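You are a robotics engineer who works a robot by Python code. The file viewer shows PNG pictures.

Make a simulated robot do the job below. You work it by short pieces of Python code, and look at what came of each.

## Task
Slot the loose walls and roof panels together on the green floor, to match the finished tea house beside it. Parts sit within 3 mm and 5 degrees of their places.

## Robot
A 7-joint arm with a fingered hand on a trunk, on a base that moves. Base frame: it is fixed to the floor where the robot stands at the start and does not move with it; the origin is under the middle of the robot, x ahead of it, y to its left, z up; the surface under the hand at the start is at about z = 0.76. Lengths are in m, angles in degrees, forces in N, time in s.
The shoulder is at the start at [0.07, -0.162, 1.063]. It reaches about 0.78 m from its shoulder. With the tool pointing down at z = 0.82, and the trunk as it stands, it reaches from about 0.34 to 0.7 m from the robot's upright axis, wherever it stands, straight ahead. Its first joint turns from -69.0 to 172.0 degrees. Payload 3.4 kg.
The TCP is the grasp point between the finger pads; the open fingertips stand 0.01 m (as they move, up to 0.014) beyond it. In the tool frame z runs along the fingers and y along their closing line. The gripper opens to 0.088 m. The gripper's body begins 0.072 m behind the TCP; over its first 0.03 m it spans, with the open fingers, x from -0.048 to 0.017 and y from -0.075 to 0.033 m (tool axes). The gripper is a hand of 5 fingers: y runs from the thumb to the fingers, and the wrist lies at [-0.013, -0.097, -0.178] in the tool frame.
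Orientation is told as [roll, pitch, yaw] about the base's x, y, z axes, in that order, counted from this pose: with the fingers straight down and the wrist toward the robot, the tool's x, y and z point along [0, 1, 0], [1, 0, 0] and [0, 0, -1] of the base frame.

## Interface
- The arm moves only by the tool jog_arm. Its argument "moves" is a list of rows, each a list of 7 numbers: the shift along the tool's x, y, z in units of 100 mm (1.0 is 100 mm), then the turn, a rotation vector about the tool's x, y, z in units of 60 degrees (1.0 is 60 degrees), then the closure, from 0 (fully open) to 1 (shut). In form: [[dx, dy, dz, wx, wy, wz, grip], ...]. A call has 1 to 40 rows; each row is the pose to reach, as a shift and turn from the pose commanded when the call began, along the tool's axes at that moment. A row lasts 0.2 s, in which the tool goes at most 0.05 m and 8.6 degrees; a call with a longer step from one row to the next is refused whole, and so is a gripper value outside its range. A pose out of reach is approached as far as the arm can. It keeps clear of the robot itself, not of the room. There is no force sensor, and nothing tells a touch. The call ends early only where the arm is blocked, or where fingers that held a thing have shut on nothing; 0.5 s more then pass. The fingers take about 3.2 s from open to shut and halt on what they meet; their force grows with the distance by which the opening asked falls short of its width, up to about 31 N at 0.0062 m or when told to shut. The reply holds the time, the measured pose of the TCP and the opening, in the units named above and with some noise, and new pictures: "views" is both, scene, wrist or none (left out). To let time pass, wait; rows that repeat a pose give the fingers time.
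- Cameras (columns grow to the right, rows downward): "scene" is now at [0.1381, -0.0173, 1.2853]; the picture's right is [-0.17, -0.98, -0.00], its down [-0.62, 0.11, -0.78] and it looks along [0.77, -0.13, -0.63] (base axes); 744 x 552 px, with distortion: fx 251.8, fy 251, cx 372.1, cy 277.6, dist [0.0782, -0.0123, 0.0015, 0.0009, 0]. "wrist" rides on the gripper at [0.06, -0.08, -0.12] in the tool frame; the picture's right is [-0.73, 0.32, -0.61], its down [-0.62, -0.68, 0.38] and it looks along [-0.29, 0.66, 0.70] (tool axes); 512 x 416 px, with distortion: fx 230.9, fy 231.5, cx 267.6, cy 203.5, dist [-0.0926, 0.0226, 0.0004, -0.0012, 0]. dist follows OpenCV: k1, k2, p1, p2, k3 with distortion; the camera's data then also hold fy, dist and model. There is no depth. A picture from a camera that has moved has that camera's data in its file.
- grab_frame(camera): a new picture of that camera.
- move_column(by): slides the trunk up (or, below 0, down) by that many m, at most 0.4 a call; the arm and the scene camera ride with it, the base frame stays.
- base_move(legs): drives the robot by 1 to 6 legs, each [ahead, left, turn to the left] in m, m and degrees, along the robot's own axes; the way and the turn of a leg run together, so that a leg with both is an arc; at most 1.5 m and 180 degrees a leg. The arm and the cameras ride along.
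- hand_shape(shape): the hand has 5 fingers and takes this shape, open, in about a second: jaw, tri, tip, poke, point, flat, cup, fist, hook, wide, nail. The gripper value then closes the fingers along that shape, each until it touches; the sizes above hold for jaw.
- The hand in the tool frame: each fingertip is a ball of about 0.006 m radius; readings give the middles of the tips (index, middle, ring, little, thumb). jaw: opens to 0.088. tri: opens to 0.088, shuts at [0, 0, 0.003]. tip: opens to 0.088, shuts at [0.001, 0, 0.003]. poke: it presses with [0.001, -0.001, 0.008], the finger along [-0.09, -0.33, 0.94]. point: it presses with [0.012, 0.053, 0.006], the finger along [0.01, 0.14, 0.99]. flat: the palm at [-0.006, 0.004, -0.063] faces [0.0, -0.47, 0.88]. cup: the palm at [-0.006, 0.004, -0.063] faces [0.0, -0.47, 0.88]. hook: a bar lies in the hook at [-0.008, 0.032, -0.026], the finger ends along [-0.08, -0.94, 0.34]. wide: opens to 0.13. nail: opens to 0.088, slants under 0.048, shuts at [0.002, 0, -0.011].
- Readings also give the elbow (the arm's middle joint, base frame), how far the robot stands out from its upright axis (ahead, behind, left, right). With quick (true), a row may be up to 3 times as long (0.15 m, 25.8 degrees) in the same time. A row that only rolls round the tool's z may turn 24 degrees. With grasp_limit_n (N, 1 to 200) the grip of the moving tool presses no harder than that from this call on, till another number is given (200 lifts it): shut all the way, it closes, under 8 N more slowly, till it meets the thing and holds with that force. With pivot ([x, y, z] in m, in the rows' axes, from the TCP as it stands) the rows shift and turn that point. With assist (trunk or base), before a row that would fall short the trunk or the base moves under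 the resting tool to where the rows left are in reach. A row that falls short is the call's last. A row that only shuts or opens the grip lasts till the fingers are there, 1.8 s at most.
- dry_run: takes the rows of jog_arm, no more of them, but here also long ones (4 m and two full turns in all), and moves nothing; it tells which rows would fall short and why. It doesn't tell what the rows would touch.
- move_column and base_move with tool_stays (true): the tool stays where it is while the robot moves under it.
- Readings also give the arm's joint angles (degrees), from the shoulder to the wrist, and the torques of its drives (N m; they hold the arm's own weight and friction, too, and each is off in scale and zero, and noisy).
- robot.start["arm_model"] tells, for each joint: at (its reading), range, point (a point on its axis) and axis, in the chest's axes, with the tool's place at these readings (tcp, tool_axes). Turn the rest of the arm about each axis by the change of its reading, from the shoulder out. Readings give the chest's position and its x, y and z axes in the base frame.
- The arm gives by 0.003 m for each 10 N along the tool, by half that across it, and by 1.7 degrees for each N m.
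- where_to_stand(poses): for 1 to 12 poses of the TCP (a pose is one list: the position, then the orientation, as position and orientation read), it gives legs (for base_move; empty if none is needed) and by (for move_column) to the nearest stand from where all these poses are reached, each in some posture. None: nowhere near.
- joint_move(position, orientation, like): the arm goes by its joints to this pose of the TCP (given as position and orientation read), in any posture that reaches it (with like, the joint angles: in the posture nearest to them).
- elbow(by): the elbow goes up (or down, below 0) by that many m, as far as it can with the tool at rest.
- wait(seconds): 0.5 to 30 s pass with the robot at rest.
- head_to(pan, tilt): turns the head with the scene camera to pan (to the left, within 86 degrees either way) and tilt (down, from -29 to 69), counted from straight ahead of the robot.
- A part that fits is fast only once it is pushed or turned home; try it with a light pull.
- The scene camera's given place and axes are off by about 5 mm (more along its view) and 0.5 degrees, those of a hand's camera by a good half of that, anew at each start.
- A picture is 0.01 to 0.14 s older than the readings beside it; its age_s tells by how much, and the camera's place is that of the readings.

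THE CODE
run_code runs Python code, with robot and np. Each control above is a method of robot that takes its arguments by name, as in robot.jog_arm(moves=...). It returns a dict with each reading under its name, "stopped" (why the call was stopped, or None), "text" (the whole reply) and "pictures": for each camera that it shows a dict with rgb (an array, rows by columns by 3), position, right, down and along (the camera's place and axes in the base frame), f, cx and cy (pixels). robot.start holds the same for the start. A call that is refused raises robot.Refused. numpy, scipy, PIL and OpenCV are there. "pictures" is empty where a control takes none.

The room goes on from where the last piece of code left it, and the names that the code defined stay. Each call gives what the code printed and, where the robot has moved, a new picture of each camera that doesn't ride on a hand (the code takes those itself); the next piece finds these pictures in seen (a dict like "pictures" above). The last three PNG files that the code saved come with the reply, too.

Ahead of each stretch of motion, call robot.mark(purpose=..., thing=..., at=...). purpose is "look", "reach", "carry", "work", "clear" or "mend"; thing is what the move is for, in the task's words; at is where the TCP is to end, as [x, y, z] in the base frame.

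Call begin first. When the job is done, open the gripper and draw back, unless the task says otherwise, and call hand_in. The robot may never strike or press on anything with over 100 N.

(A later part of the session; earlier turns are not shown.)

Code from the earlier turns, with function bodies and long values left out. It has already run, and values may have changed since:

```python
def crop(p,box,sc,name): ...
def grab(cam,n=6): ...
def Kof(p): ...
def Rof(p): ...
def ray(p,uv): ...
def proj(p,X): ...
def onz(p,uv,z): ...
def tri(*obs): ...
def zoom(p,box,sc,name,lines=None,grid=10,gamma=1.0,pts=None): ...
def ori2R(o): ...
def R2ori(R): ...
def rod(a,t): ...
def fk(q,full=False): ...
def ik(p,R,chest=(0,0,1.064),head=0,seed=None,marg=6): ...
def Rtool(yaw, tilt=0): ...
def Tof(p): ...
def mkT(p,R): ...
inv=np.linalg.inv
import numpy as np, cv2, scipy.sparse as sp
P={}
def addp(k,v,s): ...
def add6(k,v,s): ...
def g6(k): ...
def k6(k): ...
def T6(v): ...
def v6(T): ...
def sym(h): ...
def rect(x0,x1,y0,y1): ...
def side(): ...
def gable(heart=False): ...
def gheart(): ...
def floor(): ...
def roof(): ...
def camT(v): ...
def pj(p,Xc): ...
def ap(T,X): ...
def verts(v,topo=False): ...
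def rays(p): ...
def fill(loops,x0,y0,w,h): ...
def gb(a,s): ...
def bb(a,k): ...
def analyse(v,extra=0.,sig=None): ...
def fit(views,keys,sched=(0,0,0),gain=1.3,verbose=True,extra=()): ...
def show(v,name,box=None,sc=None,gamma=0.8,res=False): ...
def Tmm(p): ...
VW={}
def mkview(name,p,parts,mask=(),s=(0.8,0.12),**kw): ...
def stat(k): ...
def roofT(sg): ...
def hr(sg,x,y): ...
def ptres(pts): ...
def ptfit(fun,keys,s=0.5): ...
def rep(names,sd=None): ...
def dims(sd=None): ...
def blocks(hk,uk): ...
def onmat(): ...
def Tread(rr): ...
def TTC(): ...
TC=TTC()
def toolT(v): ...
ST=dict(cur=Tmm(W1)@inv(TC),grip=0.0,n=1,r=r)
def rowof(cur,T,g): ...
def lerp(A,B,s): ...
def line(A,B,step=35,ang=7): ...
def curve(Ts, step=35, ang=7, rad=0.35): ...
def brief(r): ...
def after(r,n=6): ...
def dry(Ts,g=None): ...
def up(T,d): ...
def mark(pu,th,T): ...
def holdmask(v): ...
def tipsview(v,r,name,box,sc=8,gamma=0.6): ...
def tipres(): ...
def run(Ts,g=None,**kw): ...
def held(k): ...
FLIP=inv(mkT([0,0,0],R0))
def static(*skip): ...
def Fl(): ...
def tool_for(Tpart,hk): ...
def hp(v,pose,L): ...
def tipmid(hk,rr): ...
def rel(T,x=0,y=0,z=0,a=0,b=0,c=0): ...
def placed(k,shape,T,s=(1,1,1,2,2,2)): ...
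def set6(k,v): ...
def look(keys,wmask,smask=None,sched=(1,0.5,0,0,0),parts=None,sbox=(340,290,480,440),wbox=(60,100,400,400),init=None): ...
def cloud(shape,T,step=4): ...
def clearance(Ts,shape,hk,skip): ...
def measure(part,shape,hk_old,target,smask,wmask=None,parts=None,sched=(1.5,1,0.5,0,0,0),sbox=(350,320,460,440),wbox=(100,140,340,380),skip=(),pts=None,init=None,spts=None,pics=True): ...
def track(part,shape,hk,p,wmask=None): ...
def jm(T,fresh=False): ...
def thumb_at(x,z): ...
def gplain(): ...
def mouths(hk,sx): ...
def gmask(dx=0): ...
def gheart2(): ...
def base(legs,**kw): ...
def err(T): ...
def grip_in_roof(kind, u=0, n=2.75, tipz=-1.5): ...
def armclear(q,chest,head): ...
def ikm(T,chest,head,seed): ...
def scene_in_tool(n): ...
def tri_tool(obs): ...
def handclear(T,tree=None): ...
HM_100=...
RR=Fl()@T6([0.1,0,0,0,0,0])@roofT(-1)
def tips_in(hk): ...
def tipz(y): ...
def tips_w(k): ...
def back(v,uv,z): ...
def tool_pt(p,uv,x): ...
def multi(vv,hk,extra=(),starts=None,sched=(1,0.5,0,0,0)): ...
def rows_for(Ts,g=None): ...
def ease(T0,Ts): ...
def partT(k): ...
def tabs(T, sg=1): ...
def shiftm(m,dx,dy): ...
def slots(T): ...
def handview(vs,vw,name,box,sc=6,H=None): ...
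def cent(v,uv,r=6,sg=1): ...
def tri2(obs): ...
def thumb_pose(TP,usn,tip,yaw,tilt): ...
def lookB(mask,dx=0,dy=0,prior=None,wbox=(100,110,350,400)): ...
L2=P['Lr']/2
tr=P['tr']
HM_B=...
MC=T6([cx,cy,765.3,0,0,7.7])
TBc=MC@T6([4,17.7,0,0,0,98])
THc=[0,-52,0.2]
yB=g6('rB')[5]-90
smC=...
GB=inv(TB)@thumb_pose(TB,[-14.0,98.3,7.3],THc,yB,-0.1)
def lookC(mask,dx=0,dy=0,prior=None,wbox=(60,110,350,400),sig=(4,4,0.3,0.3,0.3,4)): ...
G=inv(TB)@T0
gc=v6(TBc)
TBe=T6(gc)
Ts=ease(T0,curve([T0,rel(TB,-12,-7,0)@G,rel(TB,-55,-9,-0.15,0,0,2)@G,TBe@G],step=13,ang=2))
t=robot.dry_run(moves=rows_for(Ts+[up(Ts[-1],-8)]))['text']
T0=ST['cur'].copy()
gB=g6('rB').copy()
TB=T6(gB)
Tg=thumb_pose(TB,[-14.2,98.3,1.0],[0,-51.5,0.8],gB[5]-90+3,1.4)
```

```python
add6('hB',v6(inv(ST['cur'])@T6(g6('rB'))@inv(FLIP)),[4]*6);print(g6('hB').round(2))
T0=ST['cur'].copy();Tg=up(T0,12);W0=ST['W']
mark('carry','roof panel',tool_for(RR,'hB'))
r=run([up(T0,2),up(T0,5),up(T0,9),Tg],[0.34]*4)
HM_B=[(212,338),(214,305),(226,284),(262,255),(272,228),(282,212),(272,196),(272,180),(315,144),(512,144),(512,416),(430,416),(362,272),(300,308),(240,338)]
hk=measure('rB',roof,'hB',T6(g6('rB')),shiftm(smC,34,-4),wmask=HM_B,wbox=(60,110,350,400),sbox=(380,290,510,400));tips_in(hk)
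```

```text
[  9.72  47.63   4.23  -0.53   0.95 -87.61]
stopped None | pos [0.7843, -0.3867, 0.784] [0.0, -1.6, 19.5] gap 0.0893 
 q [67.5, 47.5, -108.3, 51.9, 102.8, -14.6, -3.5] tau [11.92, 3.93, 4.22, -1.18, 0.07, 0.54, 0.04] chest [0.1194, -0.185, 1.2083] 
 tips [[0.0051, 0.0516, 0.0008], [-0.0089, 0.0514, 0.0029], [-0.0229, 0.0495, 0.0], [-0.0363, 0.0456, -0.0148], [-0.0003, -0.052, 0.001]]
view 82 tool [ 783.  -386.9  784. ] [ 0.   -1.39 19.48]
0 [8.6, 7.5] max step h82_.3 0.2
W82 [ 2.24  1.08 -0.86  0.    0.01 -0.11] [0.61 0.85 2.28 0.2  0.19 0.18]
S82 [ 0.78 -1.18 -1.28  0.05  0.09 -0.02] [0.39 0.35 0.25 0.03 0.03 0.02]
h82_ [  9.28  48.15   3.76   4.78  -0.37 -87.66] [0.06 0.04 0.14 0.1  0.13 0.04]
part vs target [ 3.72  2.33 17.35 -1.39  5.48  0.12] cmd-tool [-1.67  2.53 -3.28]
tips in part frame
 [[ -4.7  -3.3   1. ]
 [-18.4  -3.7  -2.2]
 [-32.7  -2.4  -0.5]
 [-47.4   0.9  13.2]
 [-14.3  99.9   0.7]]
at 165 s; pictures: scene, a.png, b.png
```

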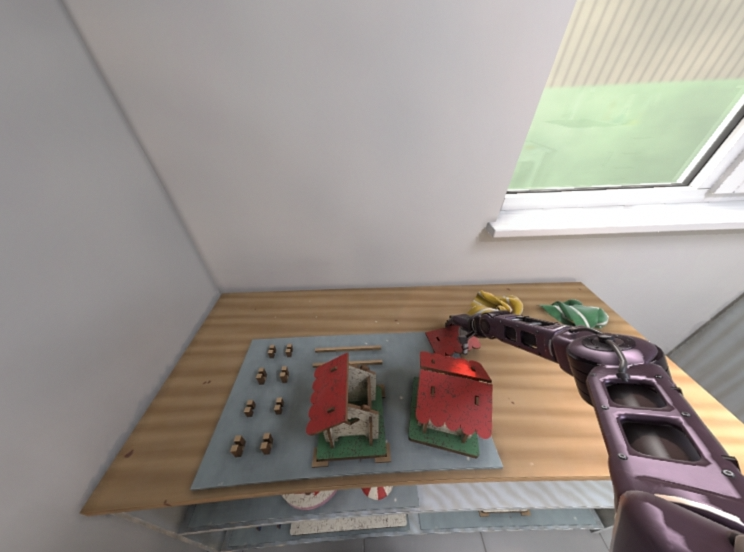

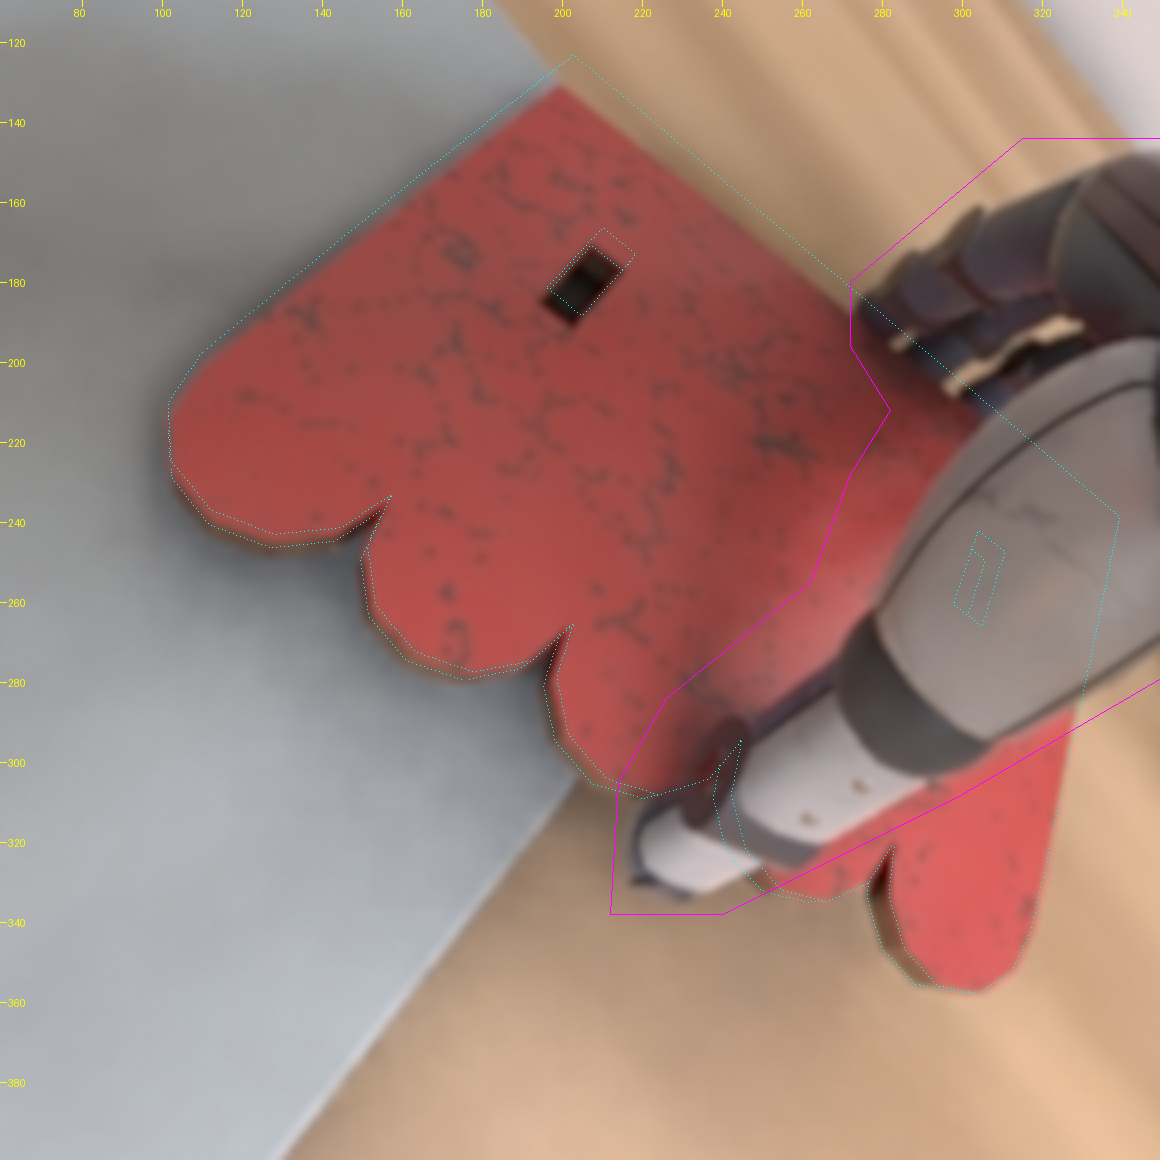

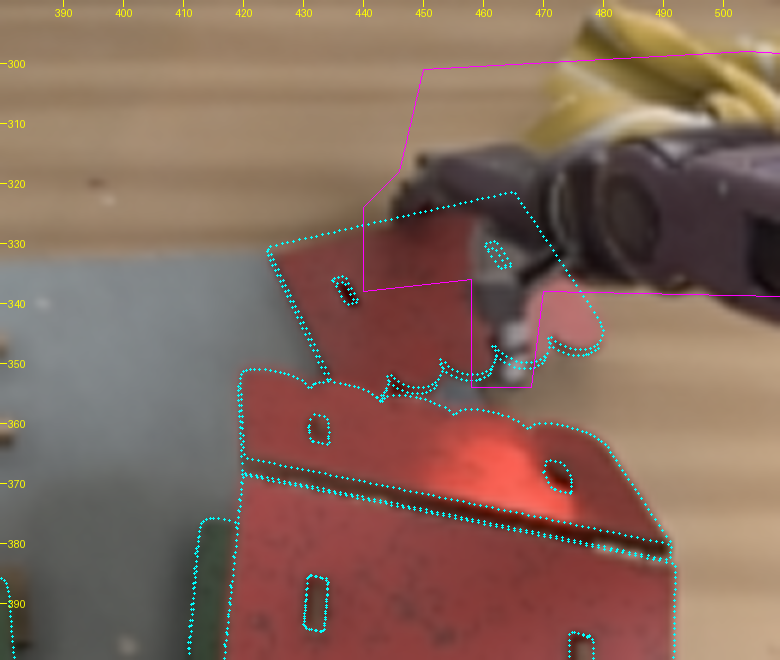

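```python
del VW['W82']
pts=[((L2,0,tr),(199.5,130.5)),((P['gs'],P['rd'],tr),(204.7,180.5)),((42.6,84.66,tr),(156.3,235.7)),((14.2,84.66,tr),(202.3,266)),((-42.6,84.66,tr),(283,320.3))]
hk=measure('rB',roof,'hB',T6(g6('rB')),shiftm(smC,34,-4),wmask=HM_B,pts=pts,wbox=(60,110,350,400),sbox=(380,290,510,400),sched=(1,0.5,0,0,0));tips_in(hk)
H=held(hk)(VW['W82']);print(ap(H,np.array([[L2,0,0],[L2-5,95,0],[-L2,0,0],[-L2,90,0]])).round(1))
```

```text
rms px 0.39010899228174517 max 0.6356250156406418
0 [4.9, 7.4] max step S82.0 0.08
W82 [ 3.24  1.57  0.09 -0.02  0.06  0.01] [0.61 0.84 2.25 0.19 0.19 0.18]
S82 [ 0.75 -1.16 -1.3   0.05  0.09 -0.02] [0.39 0.35 0.25 0.03 0.03 0.02]
h82_ [  8.82  47.84   8.46   6.69   1.63 -87.56] [0.04 0.04 0.09 0.07 0.08 0.03]
part vs target [ 1.74  1.85 12.49  0.57  7.34  0.08] cmd-tool [-2.69  3.64 -3.06]
tips in part frame
 [[ -4.8  -3.5   5.7]
 [-18.4  -3.9   2. ]
 [-32.7  -2.5   3.2]
 [-47.9   1.2  16.3]
 [-14.1  99.8   1.5]]
[[ 805.8 -298.4  769.8]
 [ 716.5 -330.9  770.8]
 [ 847.2 -433.4  786.4]
 [ 761.1 -459.7  786.7]]
at 165 s; pictures: a.png, b.png
```

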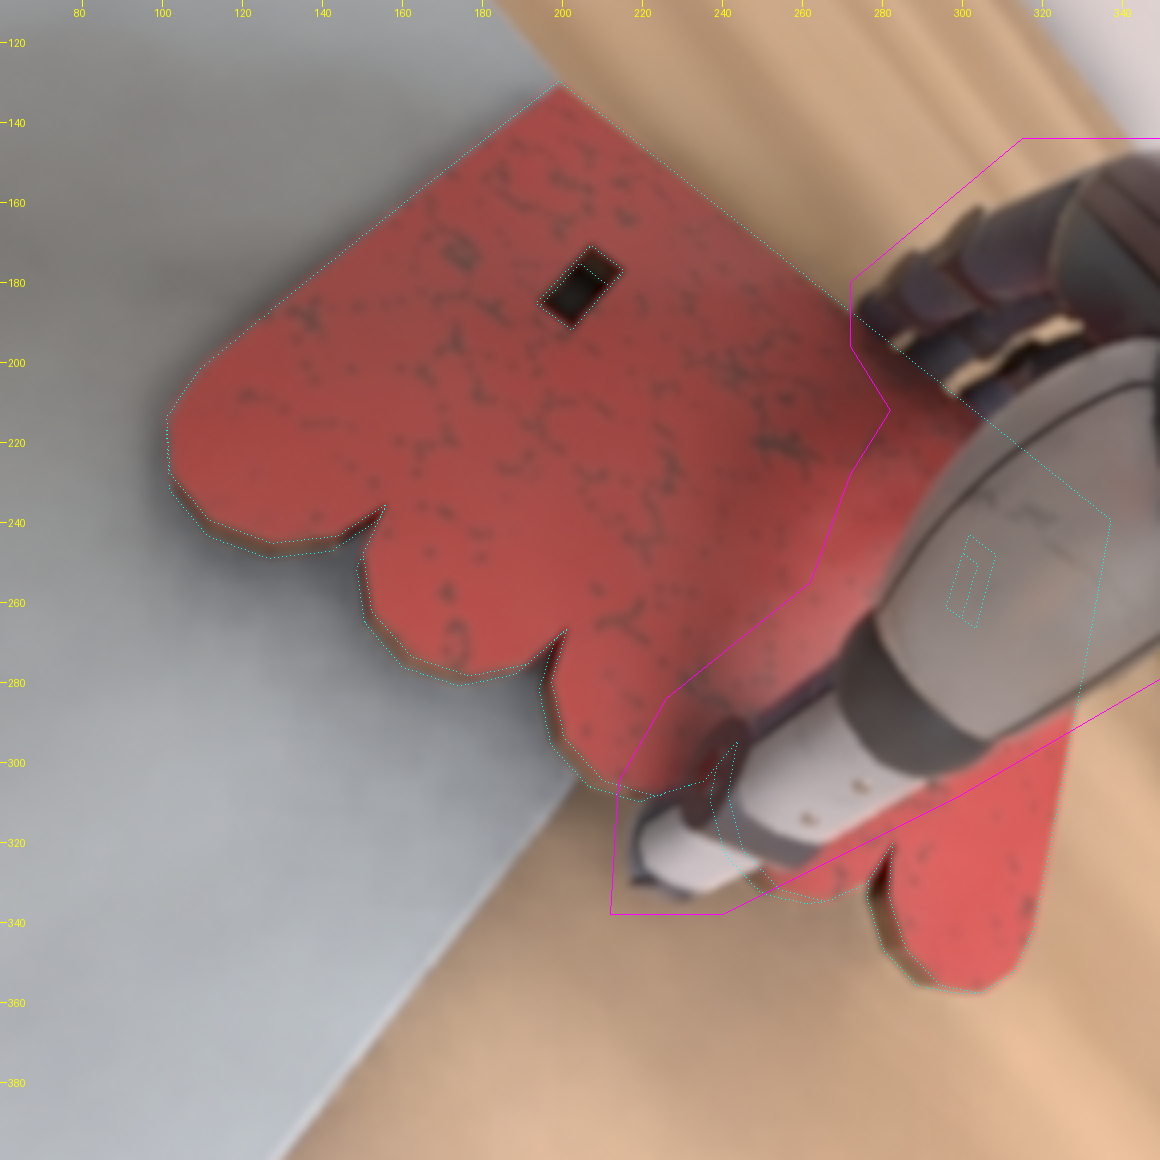

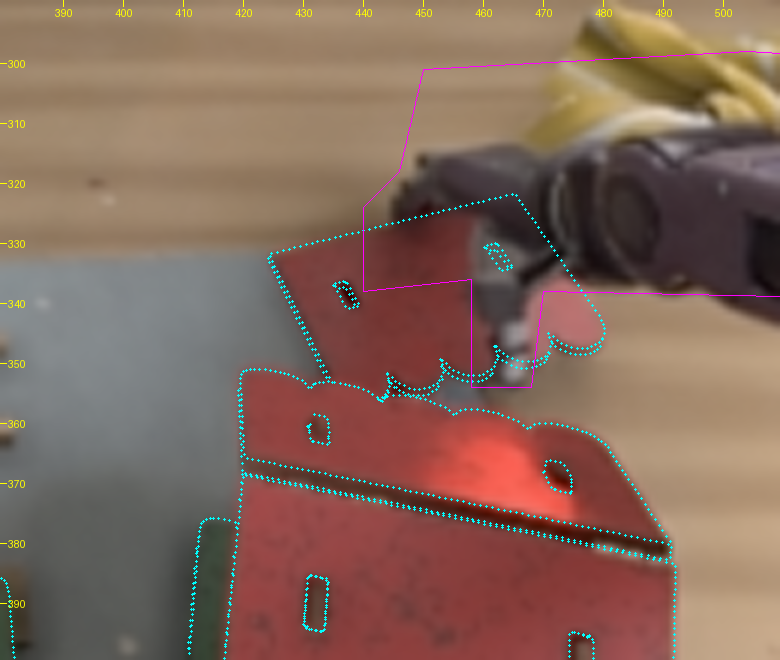

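```python
ST['cur']=ST['aim'].copy();T0=ST['cur'].copy();gB=g6('rB').copy();gB[2:5]=[765.3,0,0];TB=T6(gB)
Td=toolT(VW['W81'])
Tg=thumb_pose(TB,[-14.2,98.6,0.3],[0,-51.0,0.8],gB[5]-90+5,1.4)
print(v6(inv(TB)@Tg).round(1),handclear(Tg)[:7].round(),(Td[:3,3]-T0[:3,3]).round(1))
mark('mend','roof panel',Tg)
r=run([lerp(T0,Td,0.4),lerp(T0,Td,0.8),up(Td,0.5),up(Td,0.5),Tg],[0.34,0.34,0.34,0.17,0.17])
lookC(HM_100,33,-2,prior=gB,sig=(4,4,0.5,1,2,4))
```

```text
[ -9.2  47.6   3.9 178.6   0.    5. ] [21. 47. 56. 67. 60. 66. 86.] [  0.   0. -12.]
stopped None | pos [0.7827, -0.3864, 0.7713] [0.1, -1.5, 22.0] gap 0.1093 
 q [62.3, 46.1, -99.5, 47.5, 108.6, -17.2, -16.9] tau [11.9, 3.67, 3.57, -0.98, 0.11, 0.45, 0.06] chest [0.1193, -0.1851, 1.2083] 
 tips [[0.0046, 0.0599, -0.0037], [-0.0088, 0.0591, -0.003], [-0.0231, 0.0589, -0.0047], [-0.0357, 0.0544, -0.021], [-0.0004, -0.06, -0.0038]]
view 83 tool [ 782.9 -385.4  773.7] [ 0.17 -1.5  21.93]
0 [8.5, 7.8] max step S83.0 0.05
W83 [ 1.52  3.83  5.14 -0.1   0.    0.04] [0.6  0.67 0.72 0.19 0.19 0.18]
S83 [ 0.64 -1.14 -1.27  0.05  0.09 -0.02] [0.39 0.35 0.25 0.03 0.03 0.02]
rB [ 828.95 -366.92  765.6    -0.29   -0.07  107.01] [0.68 0.45 0.48 0.21 0.2  0.19]
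tool [ 785.89 -389.74  769.51] [ 0.17 -1.44 21.84] cmd-tool [-5.49  5.48  1.24]
tips in part frame
 [[ -0.1 -11.2   7.6]
 [-13.5 -11.5   6.8]
 [-27.8 -12.5   8.5]
 [-40.8  -8.7  24.7]
 [-15.2 107.9   5.3]]
[ -9.22  47.83   4.17 178.85  -0.12   4.83] [21.6 46.7 56.3 67.5 60.4 65.7 85.9]
at 167 s; pictures: scene, a.png, b.png
```

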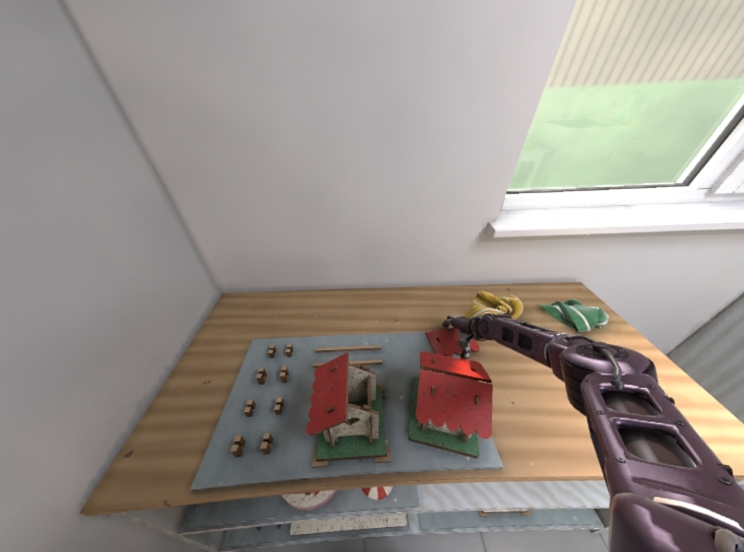

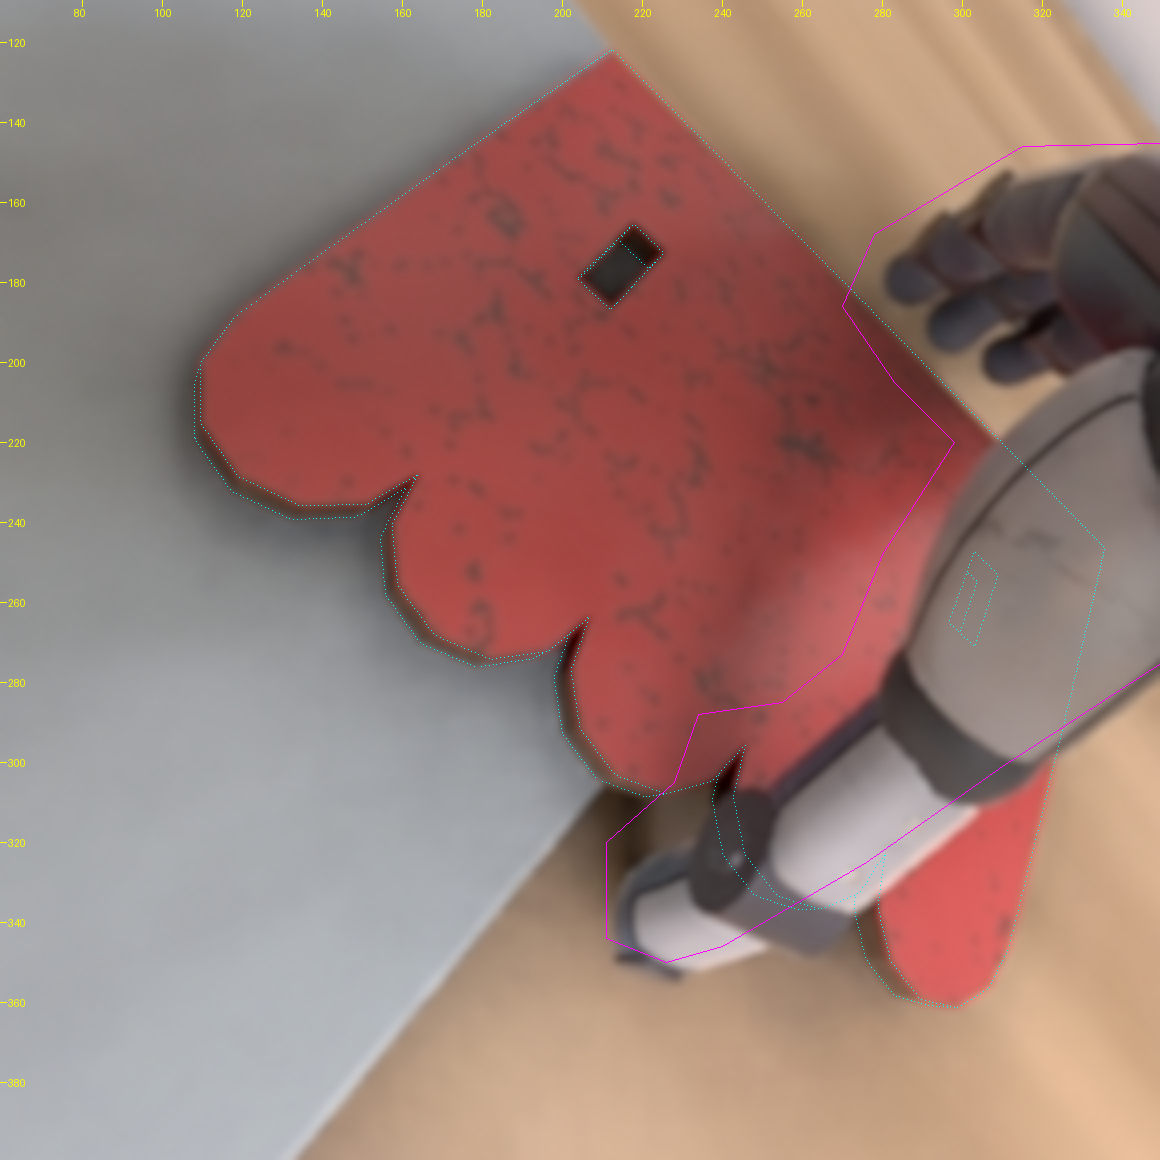

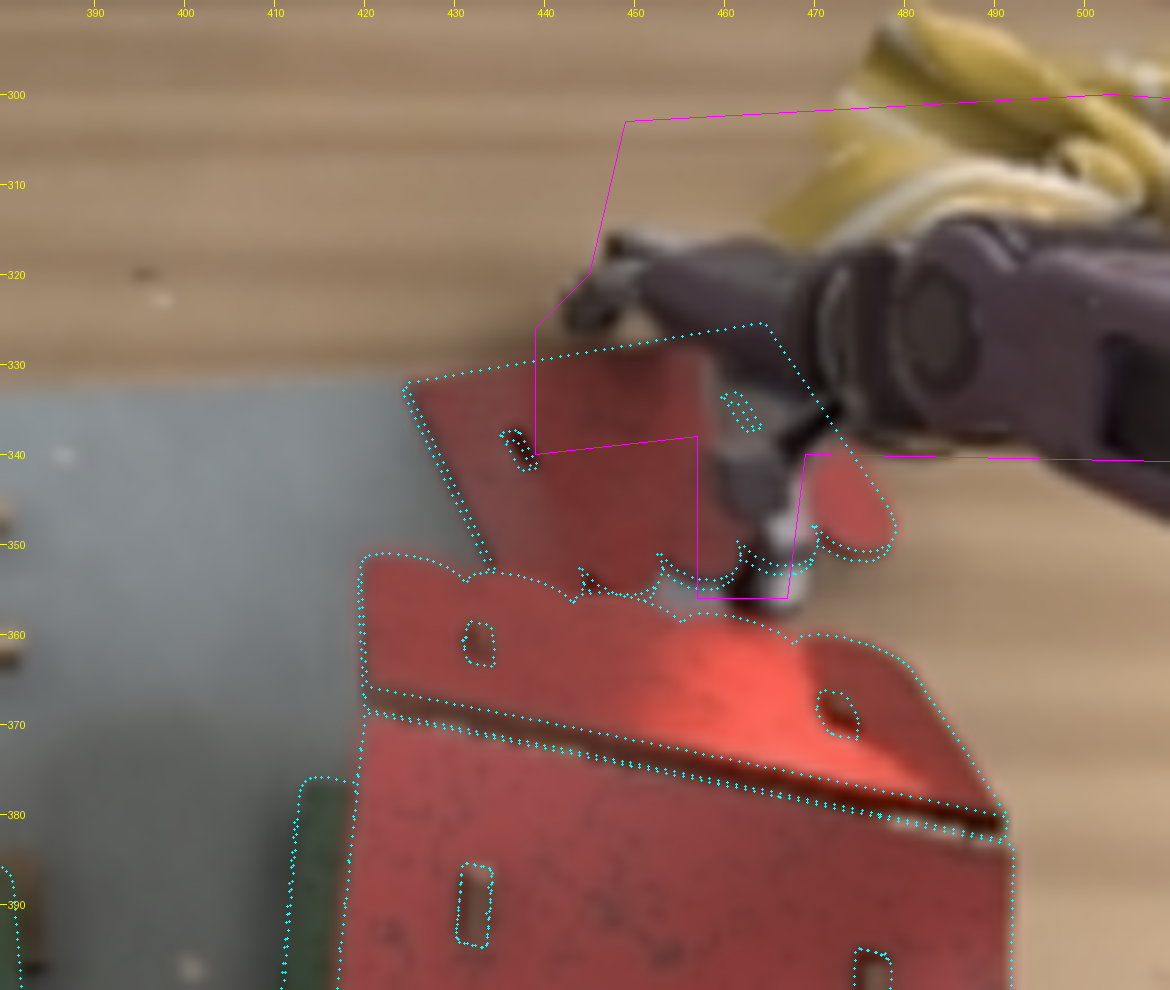

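```python
T0=ST['cur'].copy();gB=g6('rB').copy();Tg=up(T0,-0.6)
mark('reach','roof panel',Tg)
r=run([Tg,Tg,Tg],[0.23,0.31,0.31],grasp_limit_n=200)
lookC(HM_B,33,-2,prior=gB,sig=(4,4,0.5,1,2,4))
```

```text
stopped None | pos [0.7814, -0.3843, 0.7707] [0.1, -1.6, 22.0] gap 0.0855 
 q [62.2, 46.2, -99.5, 47.7, 108.6, -17.2, -16.9] tau [10.21, 3.6, 3.08, -0.61, 0.06, 0.32, 0.17] chest [0.1189, -0.1849, 1.2084] 
 tips [[0.0044, 0.0525, 0.0001], [-0.0091, 0.0522, 0.0014], [-0.0227, 0.051, -0.0002], [-0.0358, 0.0484, -0.0163], [0.0019, -0.0457, 0.0023]]
view 84 tool [ 782.2 -383.9  772.3] [ 0.23 -1.41 22.04]
0 [5.0, 7.3] max step S84.0 0.1
W84 [ 3.07  4.4   3.71 -0.08  0.04  0.04] [0.58 0.65 0.71 0.19 0.19 0.18]
S84 [ 0.79 -1.09 -1.31  0.06  0.09 -0.02] [0.39 0.35 0.25 0.03 0.03 0.02]
rB [ 830.07 -365.83  765.83   -0.24   -0.1   106.55] [0.64 0.44 0.48 0.2  0.2  0.19]
tool [ 784.92 -389.53  769.88] [ 0.2  -1.39 21.96] cmd-tool [-4.51  5.26  0.27]
tips in part frame
 [[ -1.   -1.6   3.7]
 [-14.5  -2.6   2.4]
 [-28.2  -2.7   3.9]
 [-41.5  -1.   20. ]
 [-12.8  95.9  -0.4]]
[ -9.85  50.02   4.28 178.87  -0.12   5.41] [20.9 46.1 55.7 66.9 60.1 65.1 85.1]
at 169 s; pictures: scene, a.png, b.png
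```

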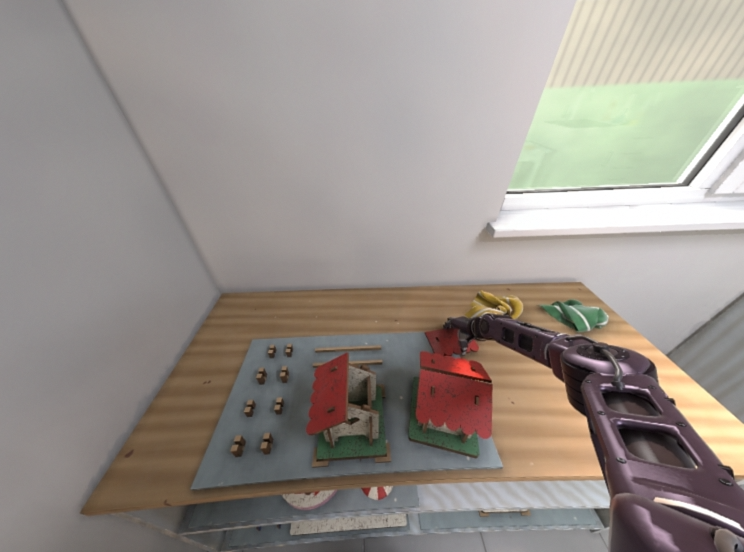

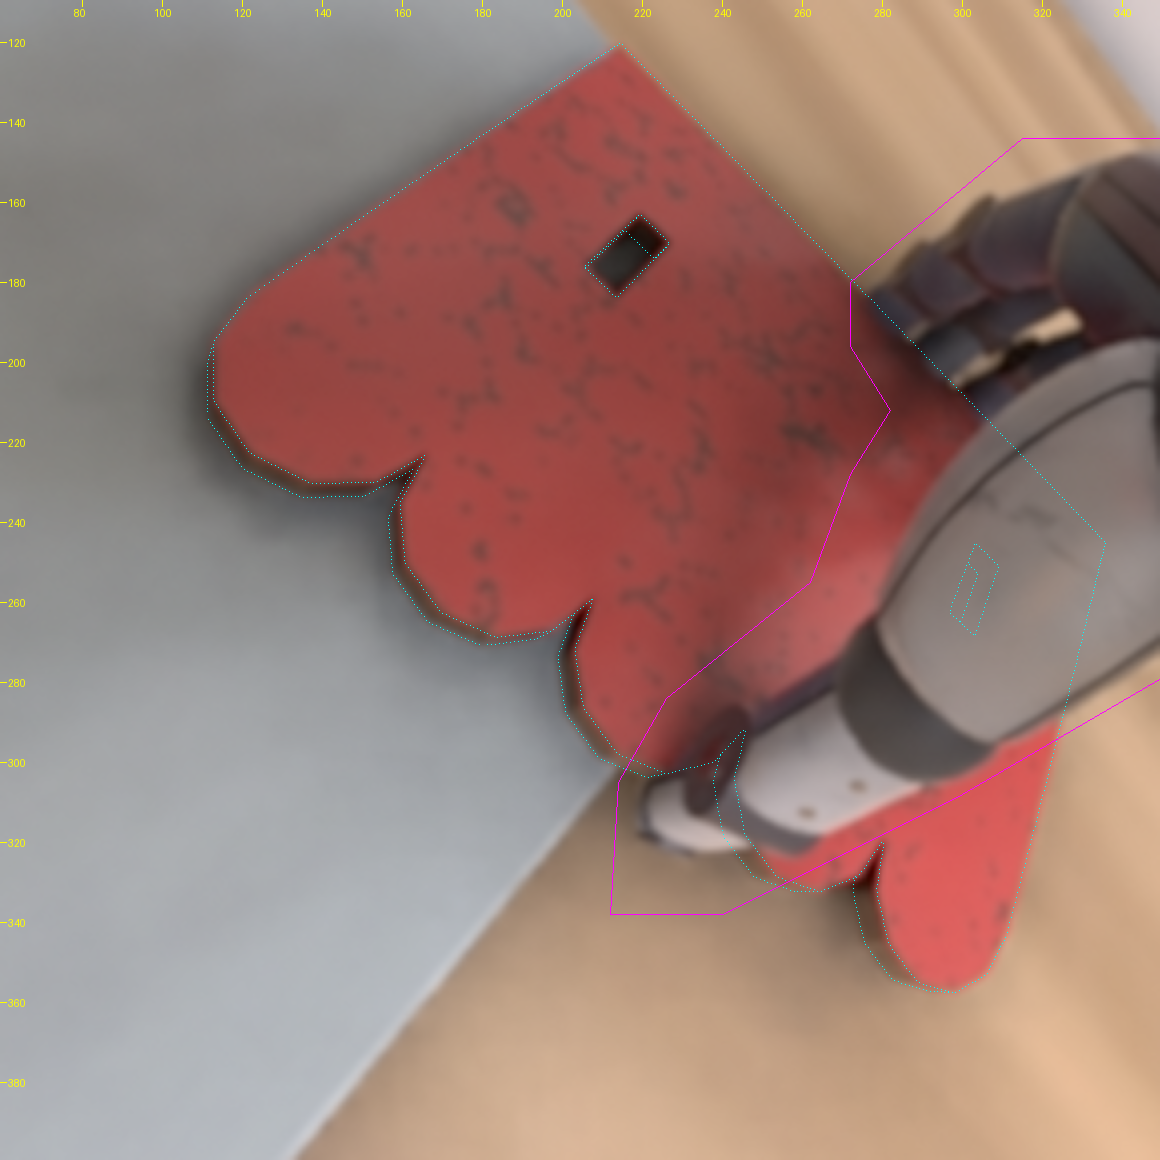

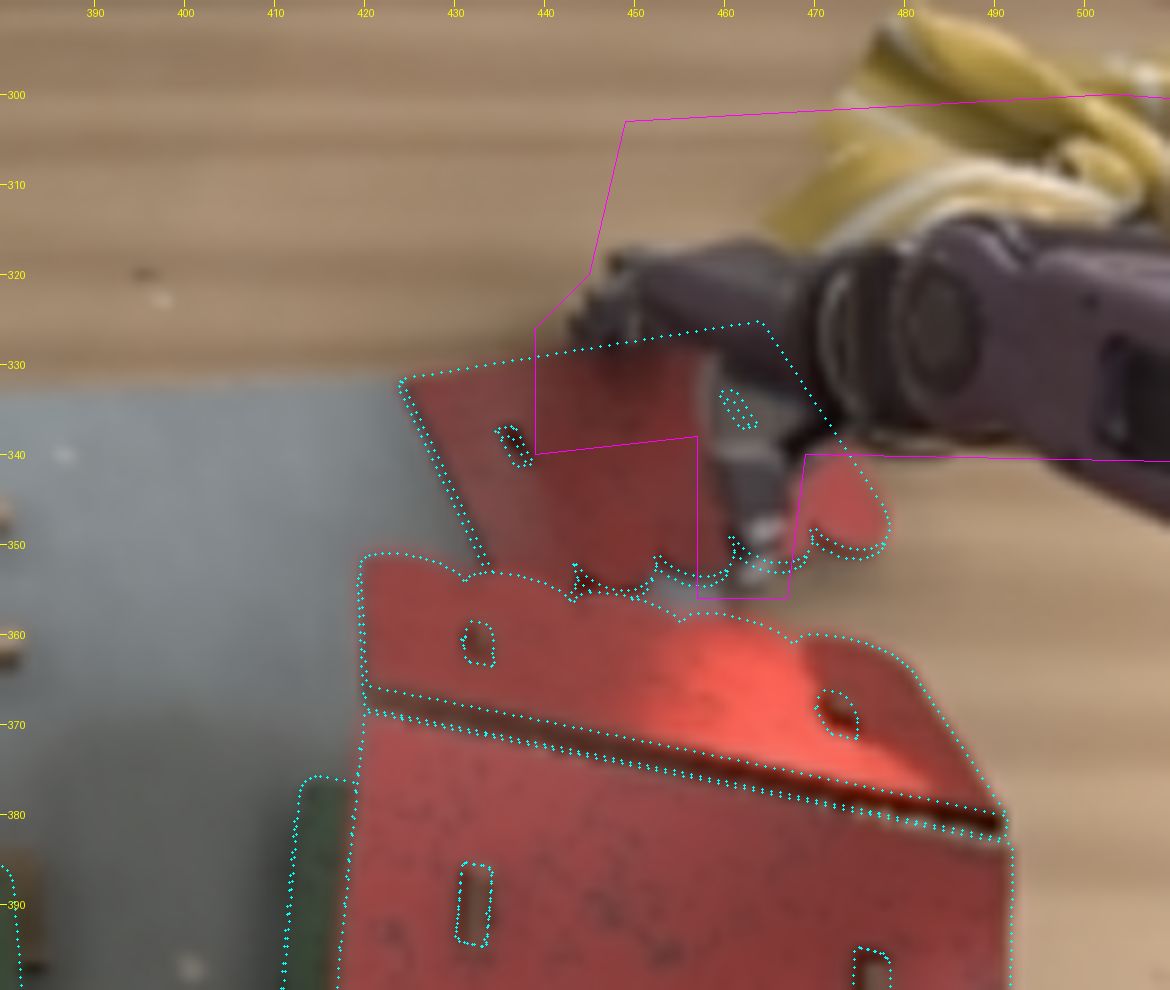

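```python
add6('hB',v6(inv(ST['cur'])@T6(g6('rB'))@inv(FLIP)),[4]*6);print(g6('hB').round(2))
T0=ST['cur'].copy();Tg=up(T0,12)
mark('carry','roof panel',tool_for(RR,'hB'))
r=run([up(T0,2),up(T0,5),up(T0,9),Tg])
hk=measure('rB',roof,'hB',T6(g6('rB')),shiftm(smC,34,-4),wmask=HM_B,wbox=(60,110,350,400),sbox=(380,290,510,400));tips_in(hk)
```

```text
[  5.08  50.63   5.3    0.23   1.12 -84.59]
stopped None | pos [0.7826, -0.3858, 0.7838] [0.3, -2.0, 21.9] gap 0.0354 
 q [64.9, 48.0, -102.4, 51.2, 105.6, -16.7, -11.8] tau [10.74, 3.0, 2.74, -0.59, -0.02, 0.33, 0.1] chest [0.118, -0.1849, 1.2069] 
 tips [[0.0051, 0.0263, 0.0045], [-0.0095, 0.0306, 0.0027], [-0.0227, 0.0437, 0.0012], [-0.0363, 0.039, -0.0113], [0.0006, -0.0172, 0.0025]]
view 85 tool [ 780.5 -386.6  785.5] [ 0.16 -1.81 21.75]
0 [5.1, 7.4] max step W85.0 0.69
W85 [ 3.76 -5.71  1.64  0.09  0.04 -0.03] [0.74 0.92 2.34 0.19 0.2  0.2 ]
S85 [ 0.65 -0.96 -1.78  0.07  0.09 -0.02] [0.39 0.35 0.25 0.03 0.03 0.02]
h85_ [  6.9   55.54   2.59   2.44  -4.23 -86.29] [0.11 0.28 0.26 0.23 0.31 0.13]
part vs target [ 7.16 -7.63 22.52 -5.87  2.26  1.3 ] cmd-tool [-5.82 -0.32 -6.98]
tips in part frame
 [[ -4.2  29.5  -1.4]
 [-18.5  24.1  -0.6]
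 [-30.8  10.1  -0.7]
 [-45.2  13.   11.5]
 [-11.7  72.4   3.5]]
at 170 s; pictures: scene, a.png, b.png
```

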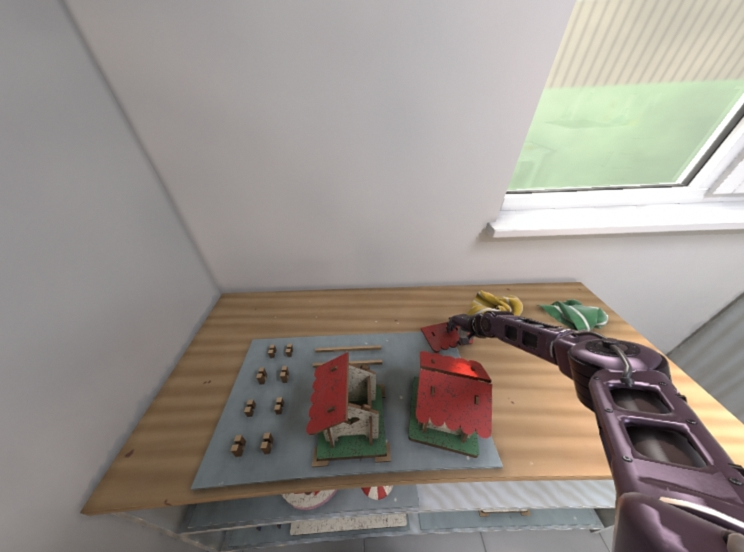

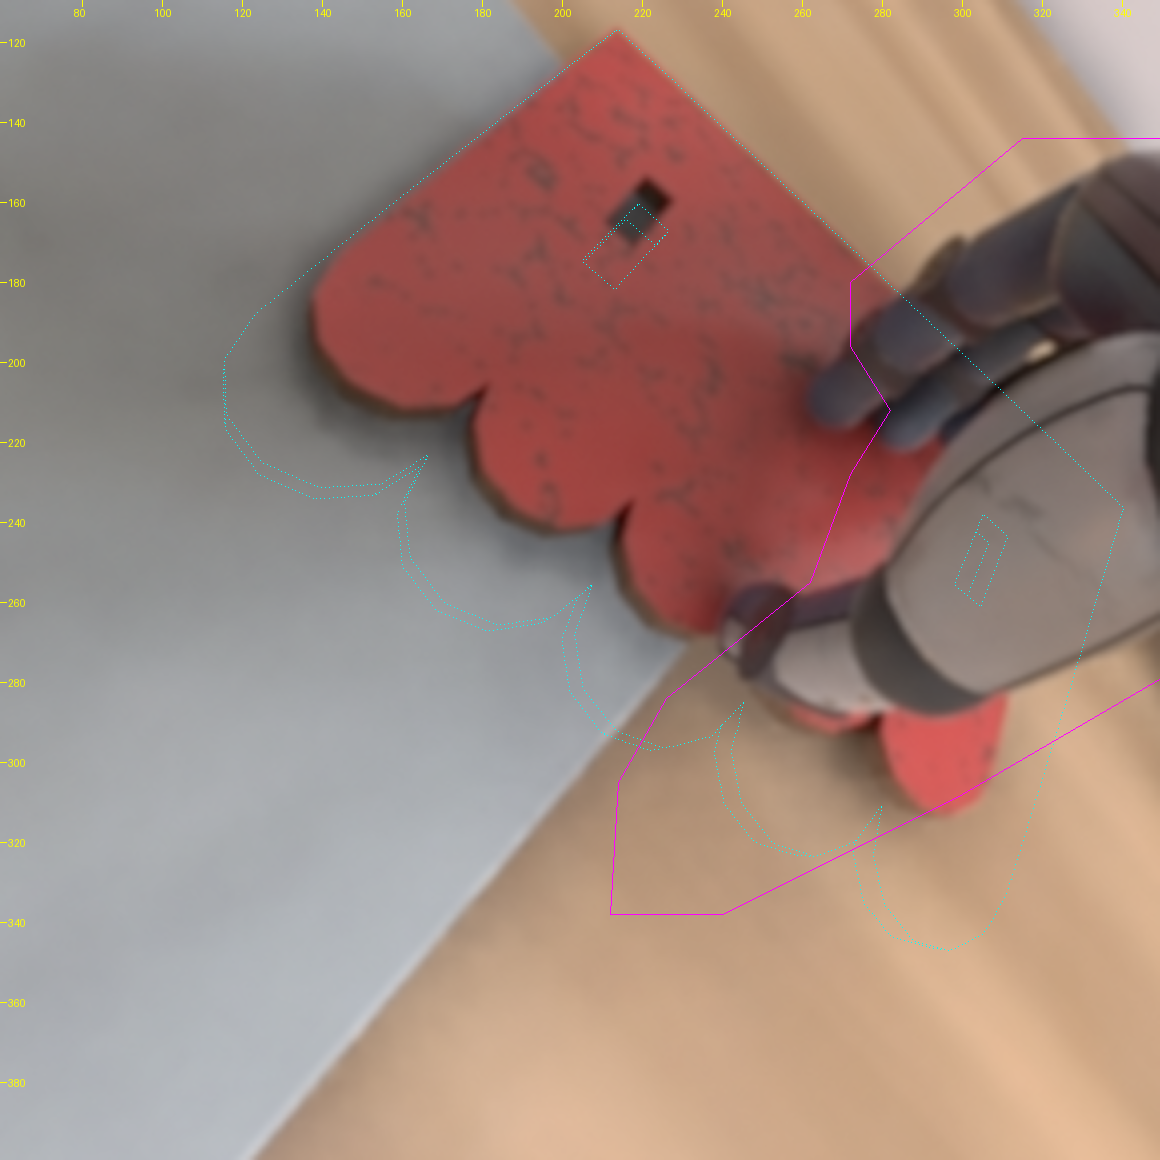

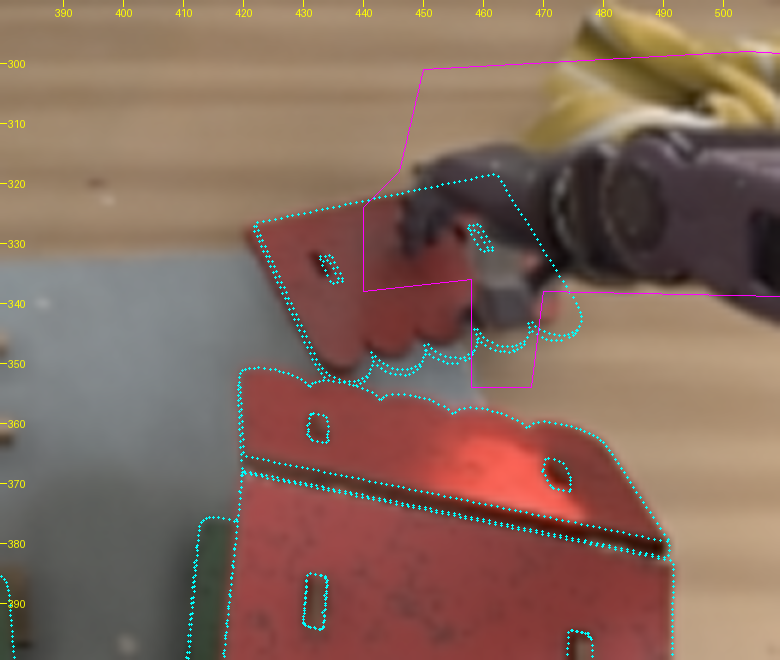

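```python
aim=ST['aim'].copy()
r=robot.grab_frame(camera='wrist');print(r.keys());print(r['text'])
ST['W']=grab('wrist',6);ST['S']=grab('scene',6)
zoom(ST['W'],(80,80,380,380),4,'a.png',grid=20,gamma=0.7)
zoom(ST['S'],(400,290,510,380),9,'b.png',gamma=0.7)
```

```text
dict_keys(['stopped', 'text', 'taken', 'pictures'])
taken
at 170 s; pictures: a.png, b.png
```

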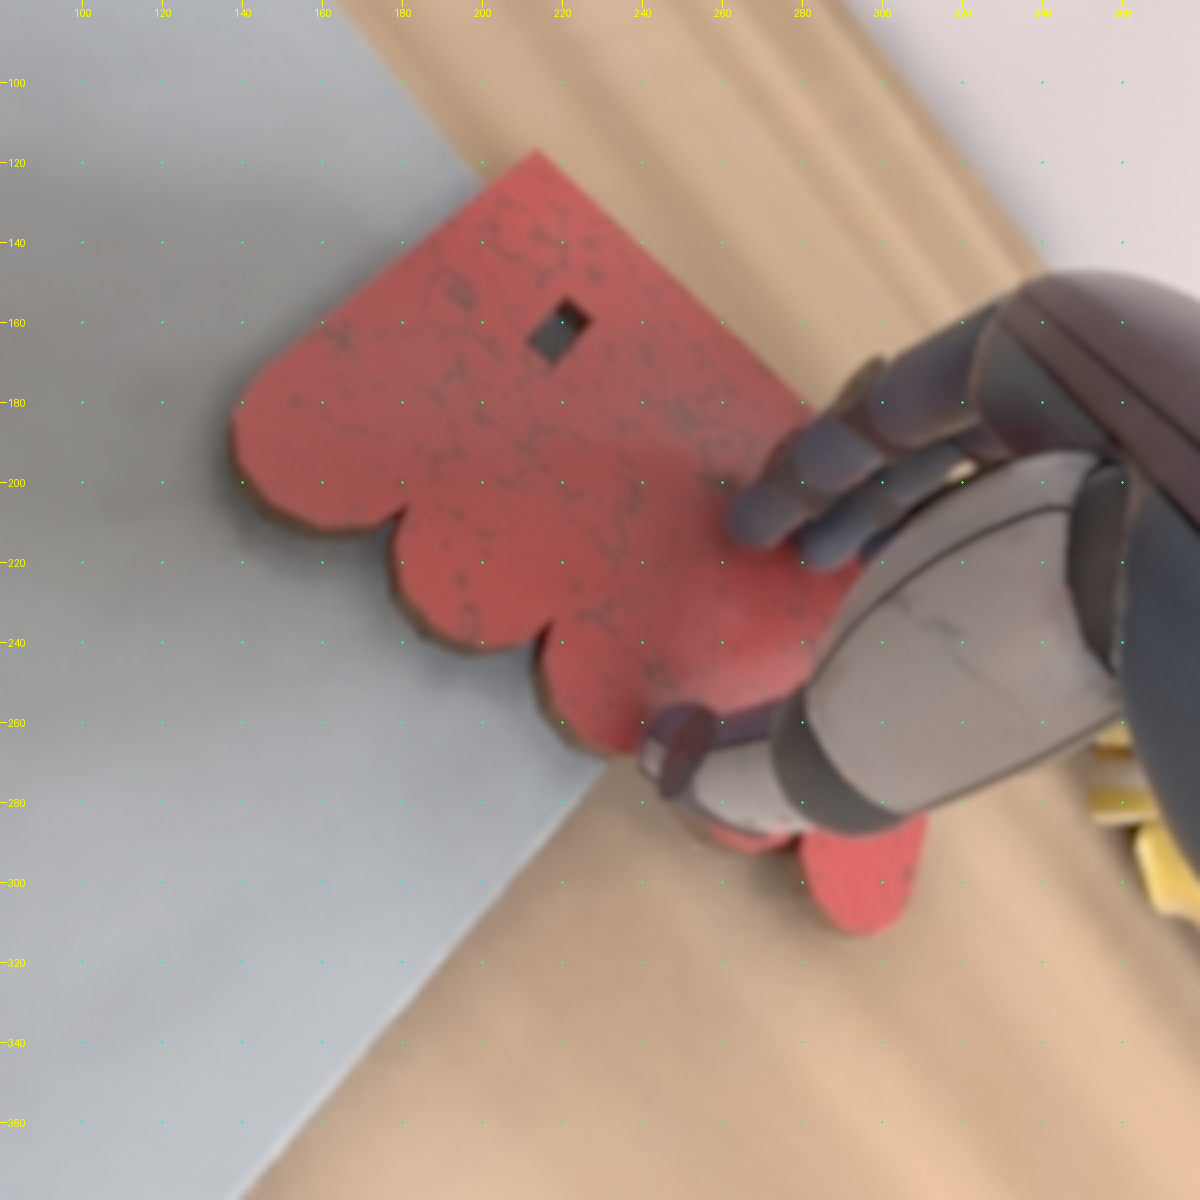

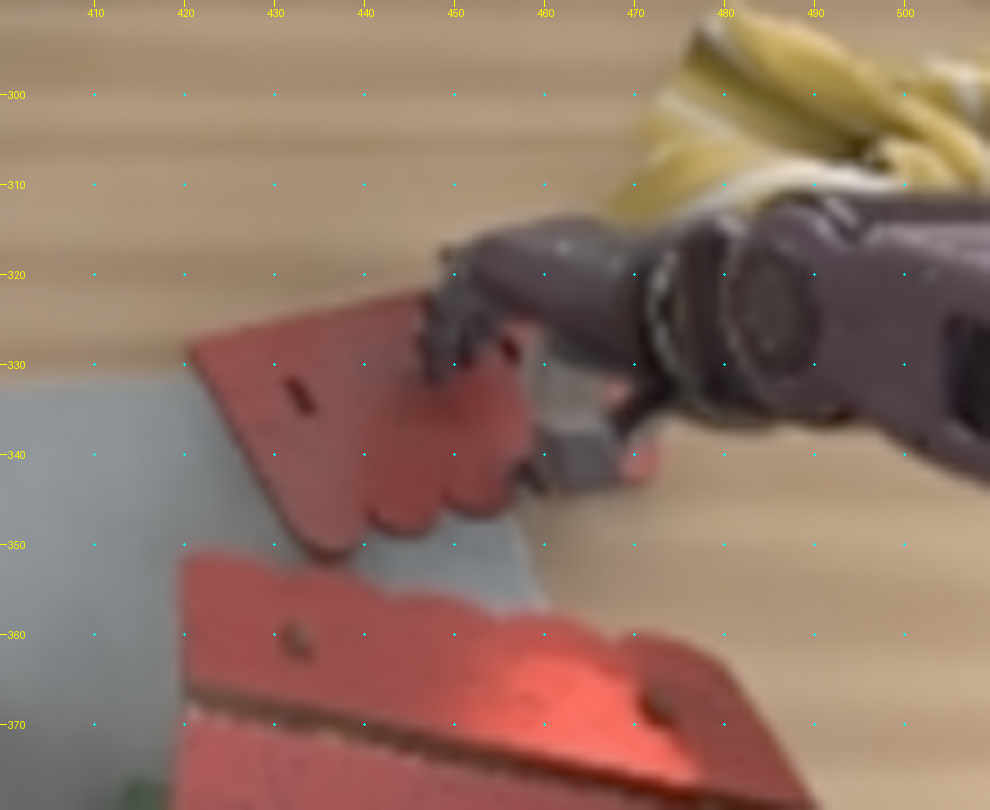

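```python
del VW['W85'],VW['S85']
HM_C=[(236,280),(238,252),(272,246),(280,228),(256,218),(256,200),(290,165),(315,144),(512,144),(512,416),(430,416),(362,262),(300,288),(255,292)]
v=mkview('W85',ST['W'],static(),[HM_C],s=(2.5,.2))
w=v6(inv(v['T']@T6(g6('wrist')))@up(aim,-1)@TC@T6(g6('wrist')));w[3:]=0;print(w.round(2));add6('W85',w,[1,1,1,.15,.15,.15])
add6('rB',np.r_[855,-355,765.3,0,0,107],[10,10,6,8,8,8])
pts=[((L2,0,tr),(213.5,116)),((P['gs'],P['rd'],tr),(219.3,162.3)),((42.6,84.66,tr),(182.3,204)),((14.2,84.66,tr),(218.3,233))]
ptfit(lambda:hp(v,lambda v:T6(g6('rB')),pts),k6('rB'),s=0.4);print(g6('rB').round(2))
s=mkview('S85',ST['S'],static(),[[(445,333),(445,315),(470,309),(620,312),(744,450),(744,552),(590,552),(560,362),(490,340),(470,340),(469,346),(456,346),(457,330)]],s=(2,.15));set6('S85',g6('S84'))
sd=fit([v,s],k6('W85')+k6('S85')+k6('rB'),sched=(2,1.5,1,0.5,0,0,0),gain=1.1,verbose=False);rep(['W85','rB'],sd);ST['cur']=toolT(v);tips_w('rB');TB=T6(g6('rB'))
print(ap(inv(MC)@TB,np.array([[L2,0,0],[L2-14,98,0],[0,98,0],[-L2,0,0],[-L2+14,98,0],[0,48,0]])).round(1))
show(v,'a.png',box=(110,90,350,340),sc=4);show(s,'b.png',box=(400,290,510,380),sc=8)
```

```text
[2.13 2.09 6.46 0.   0.   0.  ]
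rms px 0.08883959195675252 max 0.20945669010922074
[ 852.29 -352.08  763.66    0.82   -0.66  110.19]
W85 [ 2.74  2.38  6.4  -0.01  0.03 -0.03] [0.47 0.52 0.95 0.14 0.14 0.14]
rB [ 852.57 -352.95  764.89   -0.11   -0.08  110.36] [0.65 0.42 0.8  0.15 0.17 0.15]
tips in part frame
 [[ -6.5  49.4  11.9]
 [-21.   44.8  13.9]
 [-33.9  31.5  15.7]
 [-47.6  36.2  28.1]
 [-12.1  92.9  12.6]]
[[ 13.5  97.3  -0.3]
 [-79.   62.1  -0.5]
 [-66.5   6.4  -0.6]
 [ 44.7 -41.4  -0.5]
 [-54.  -49.3  -0.7]
 [-17.7  17.4  -0.5]]
at 170 s; pictures: a.png, b.png
```

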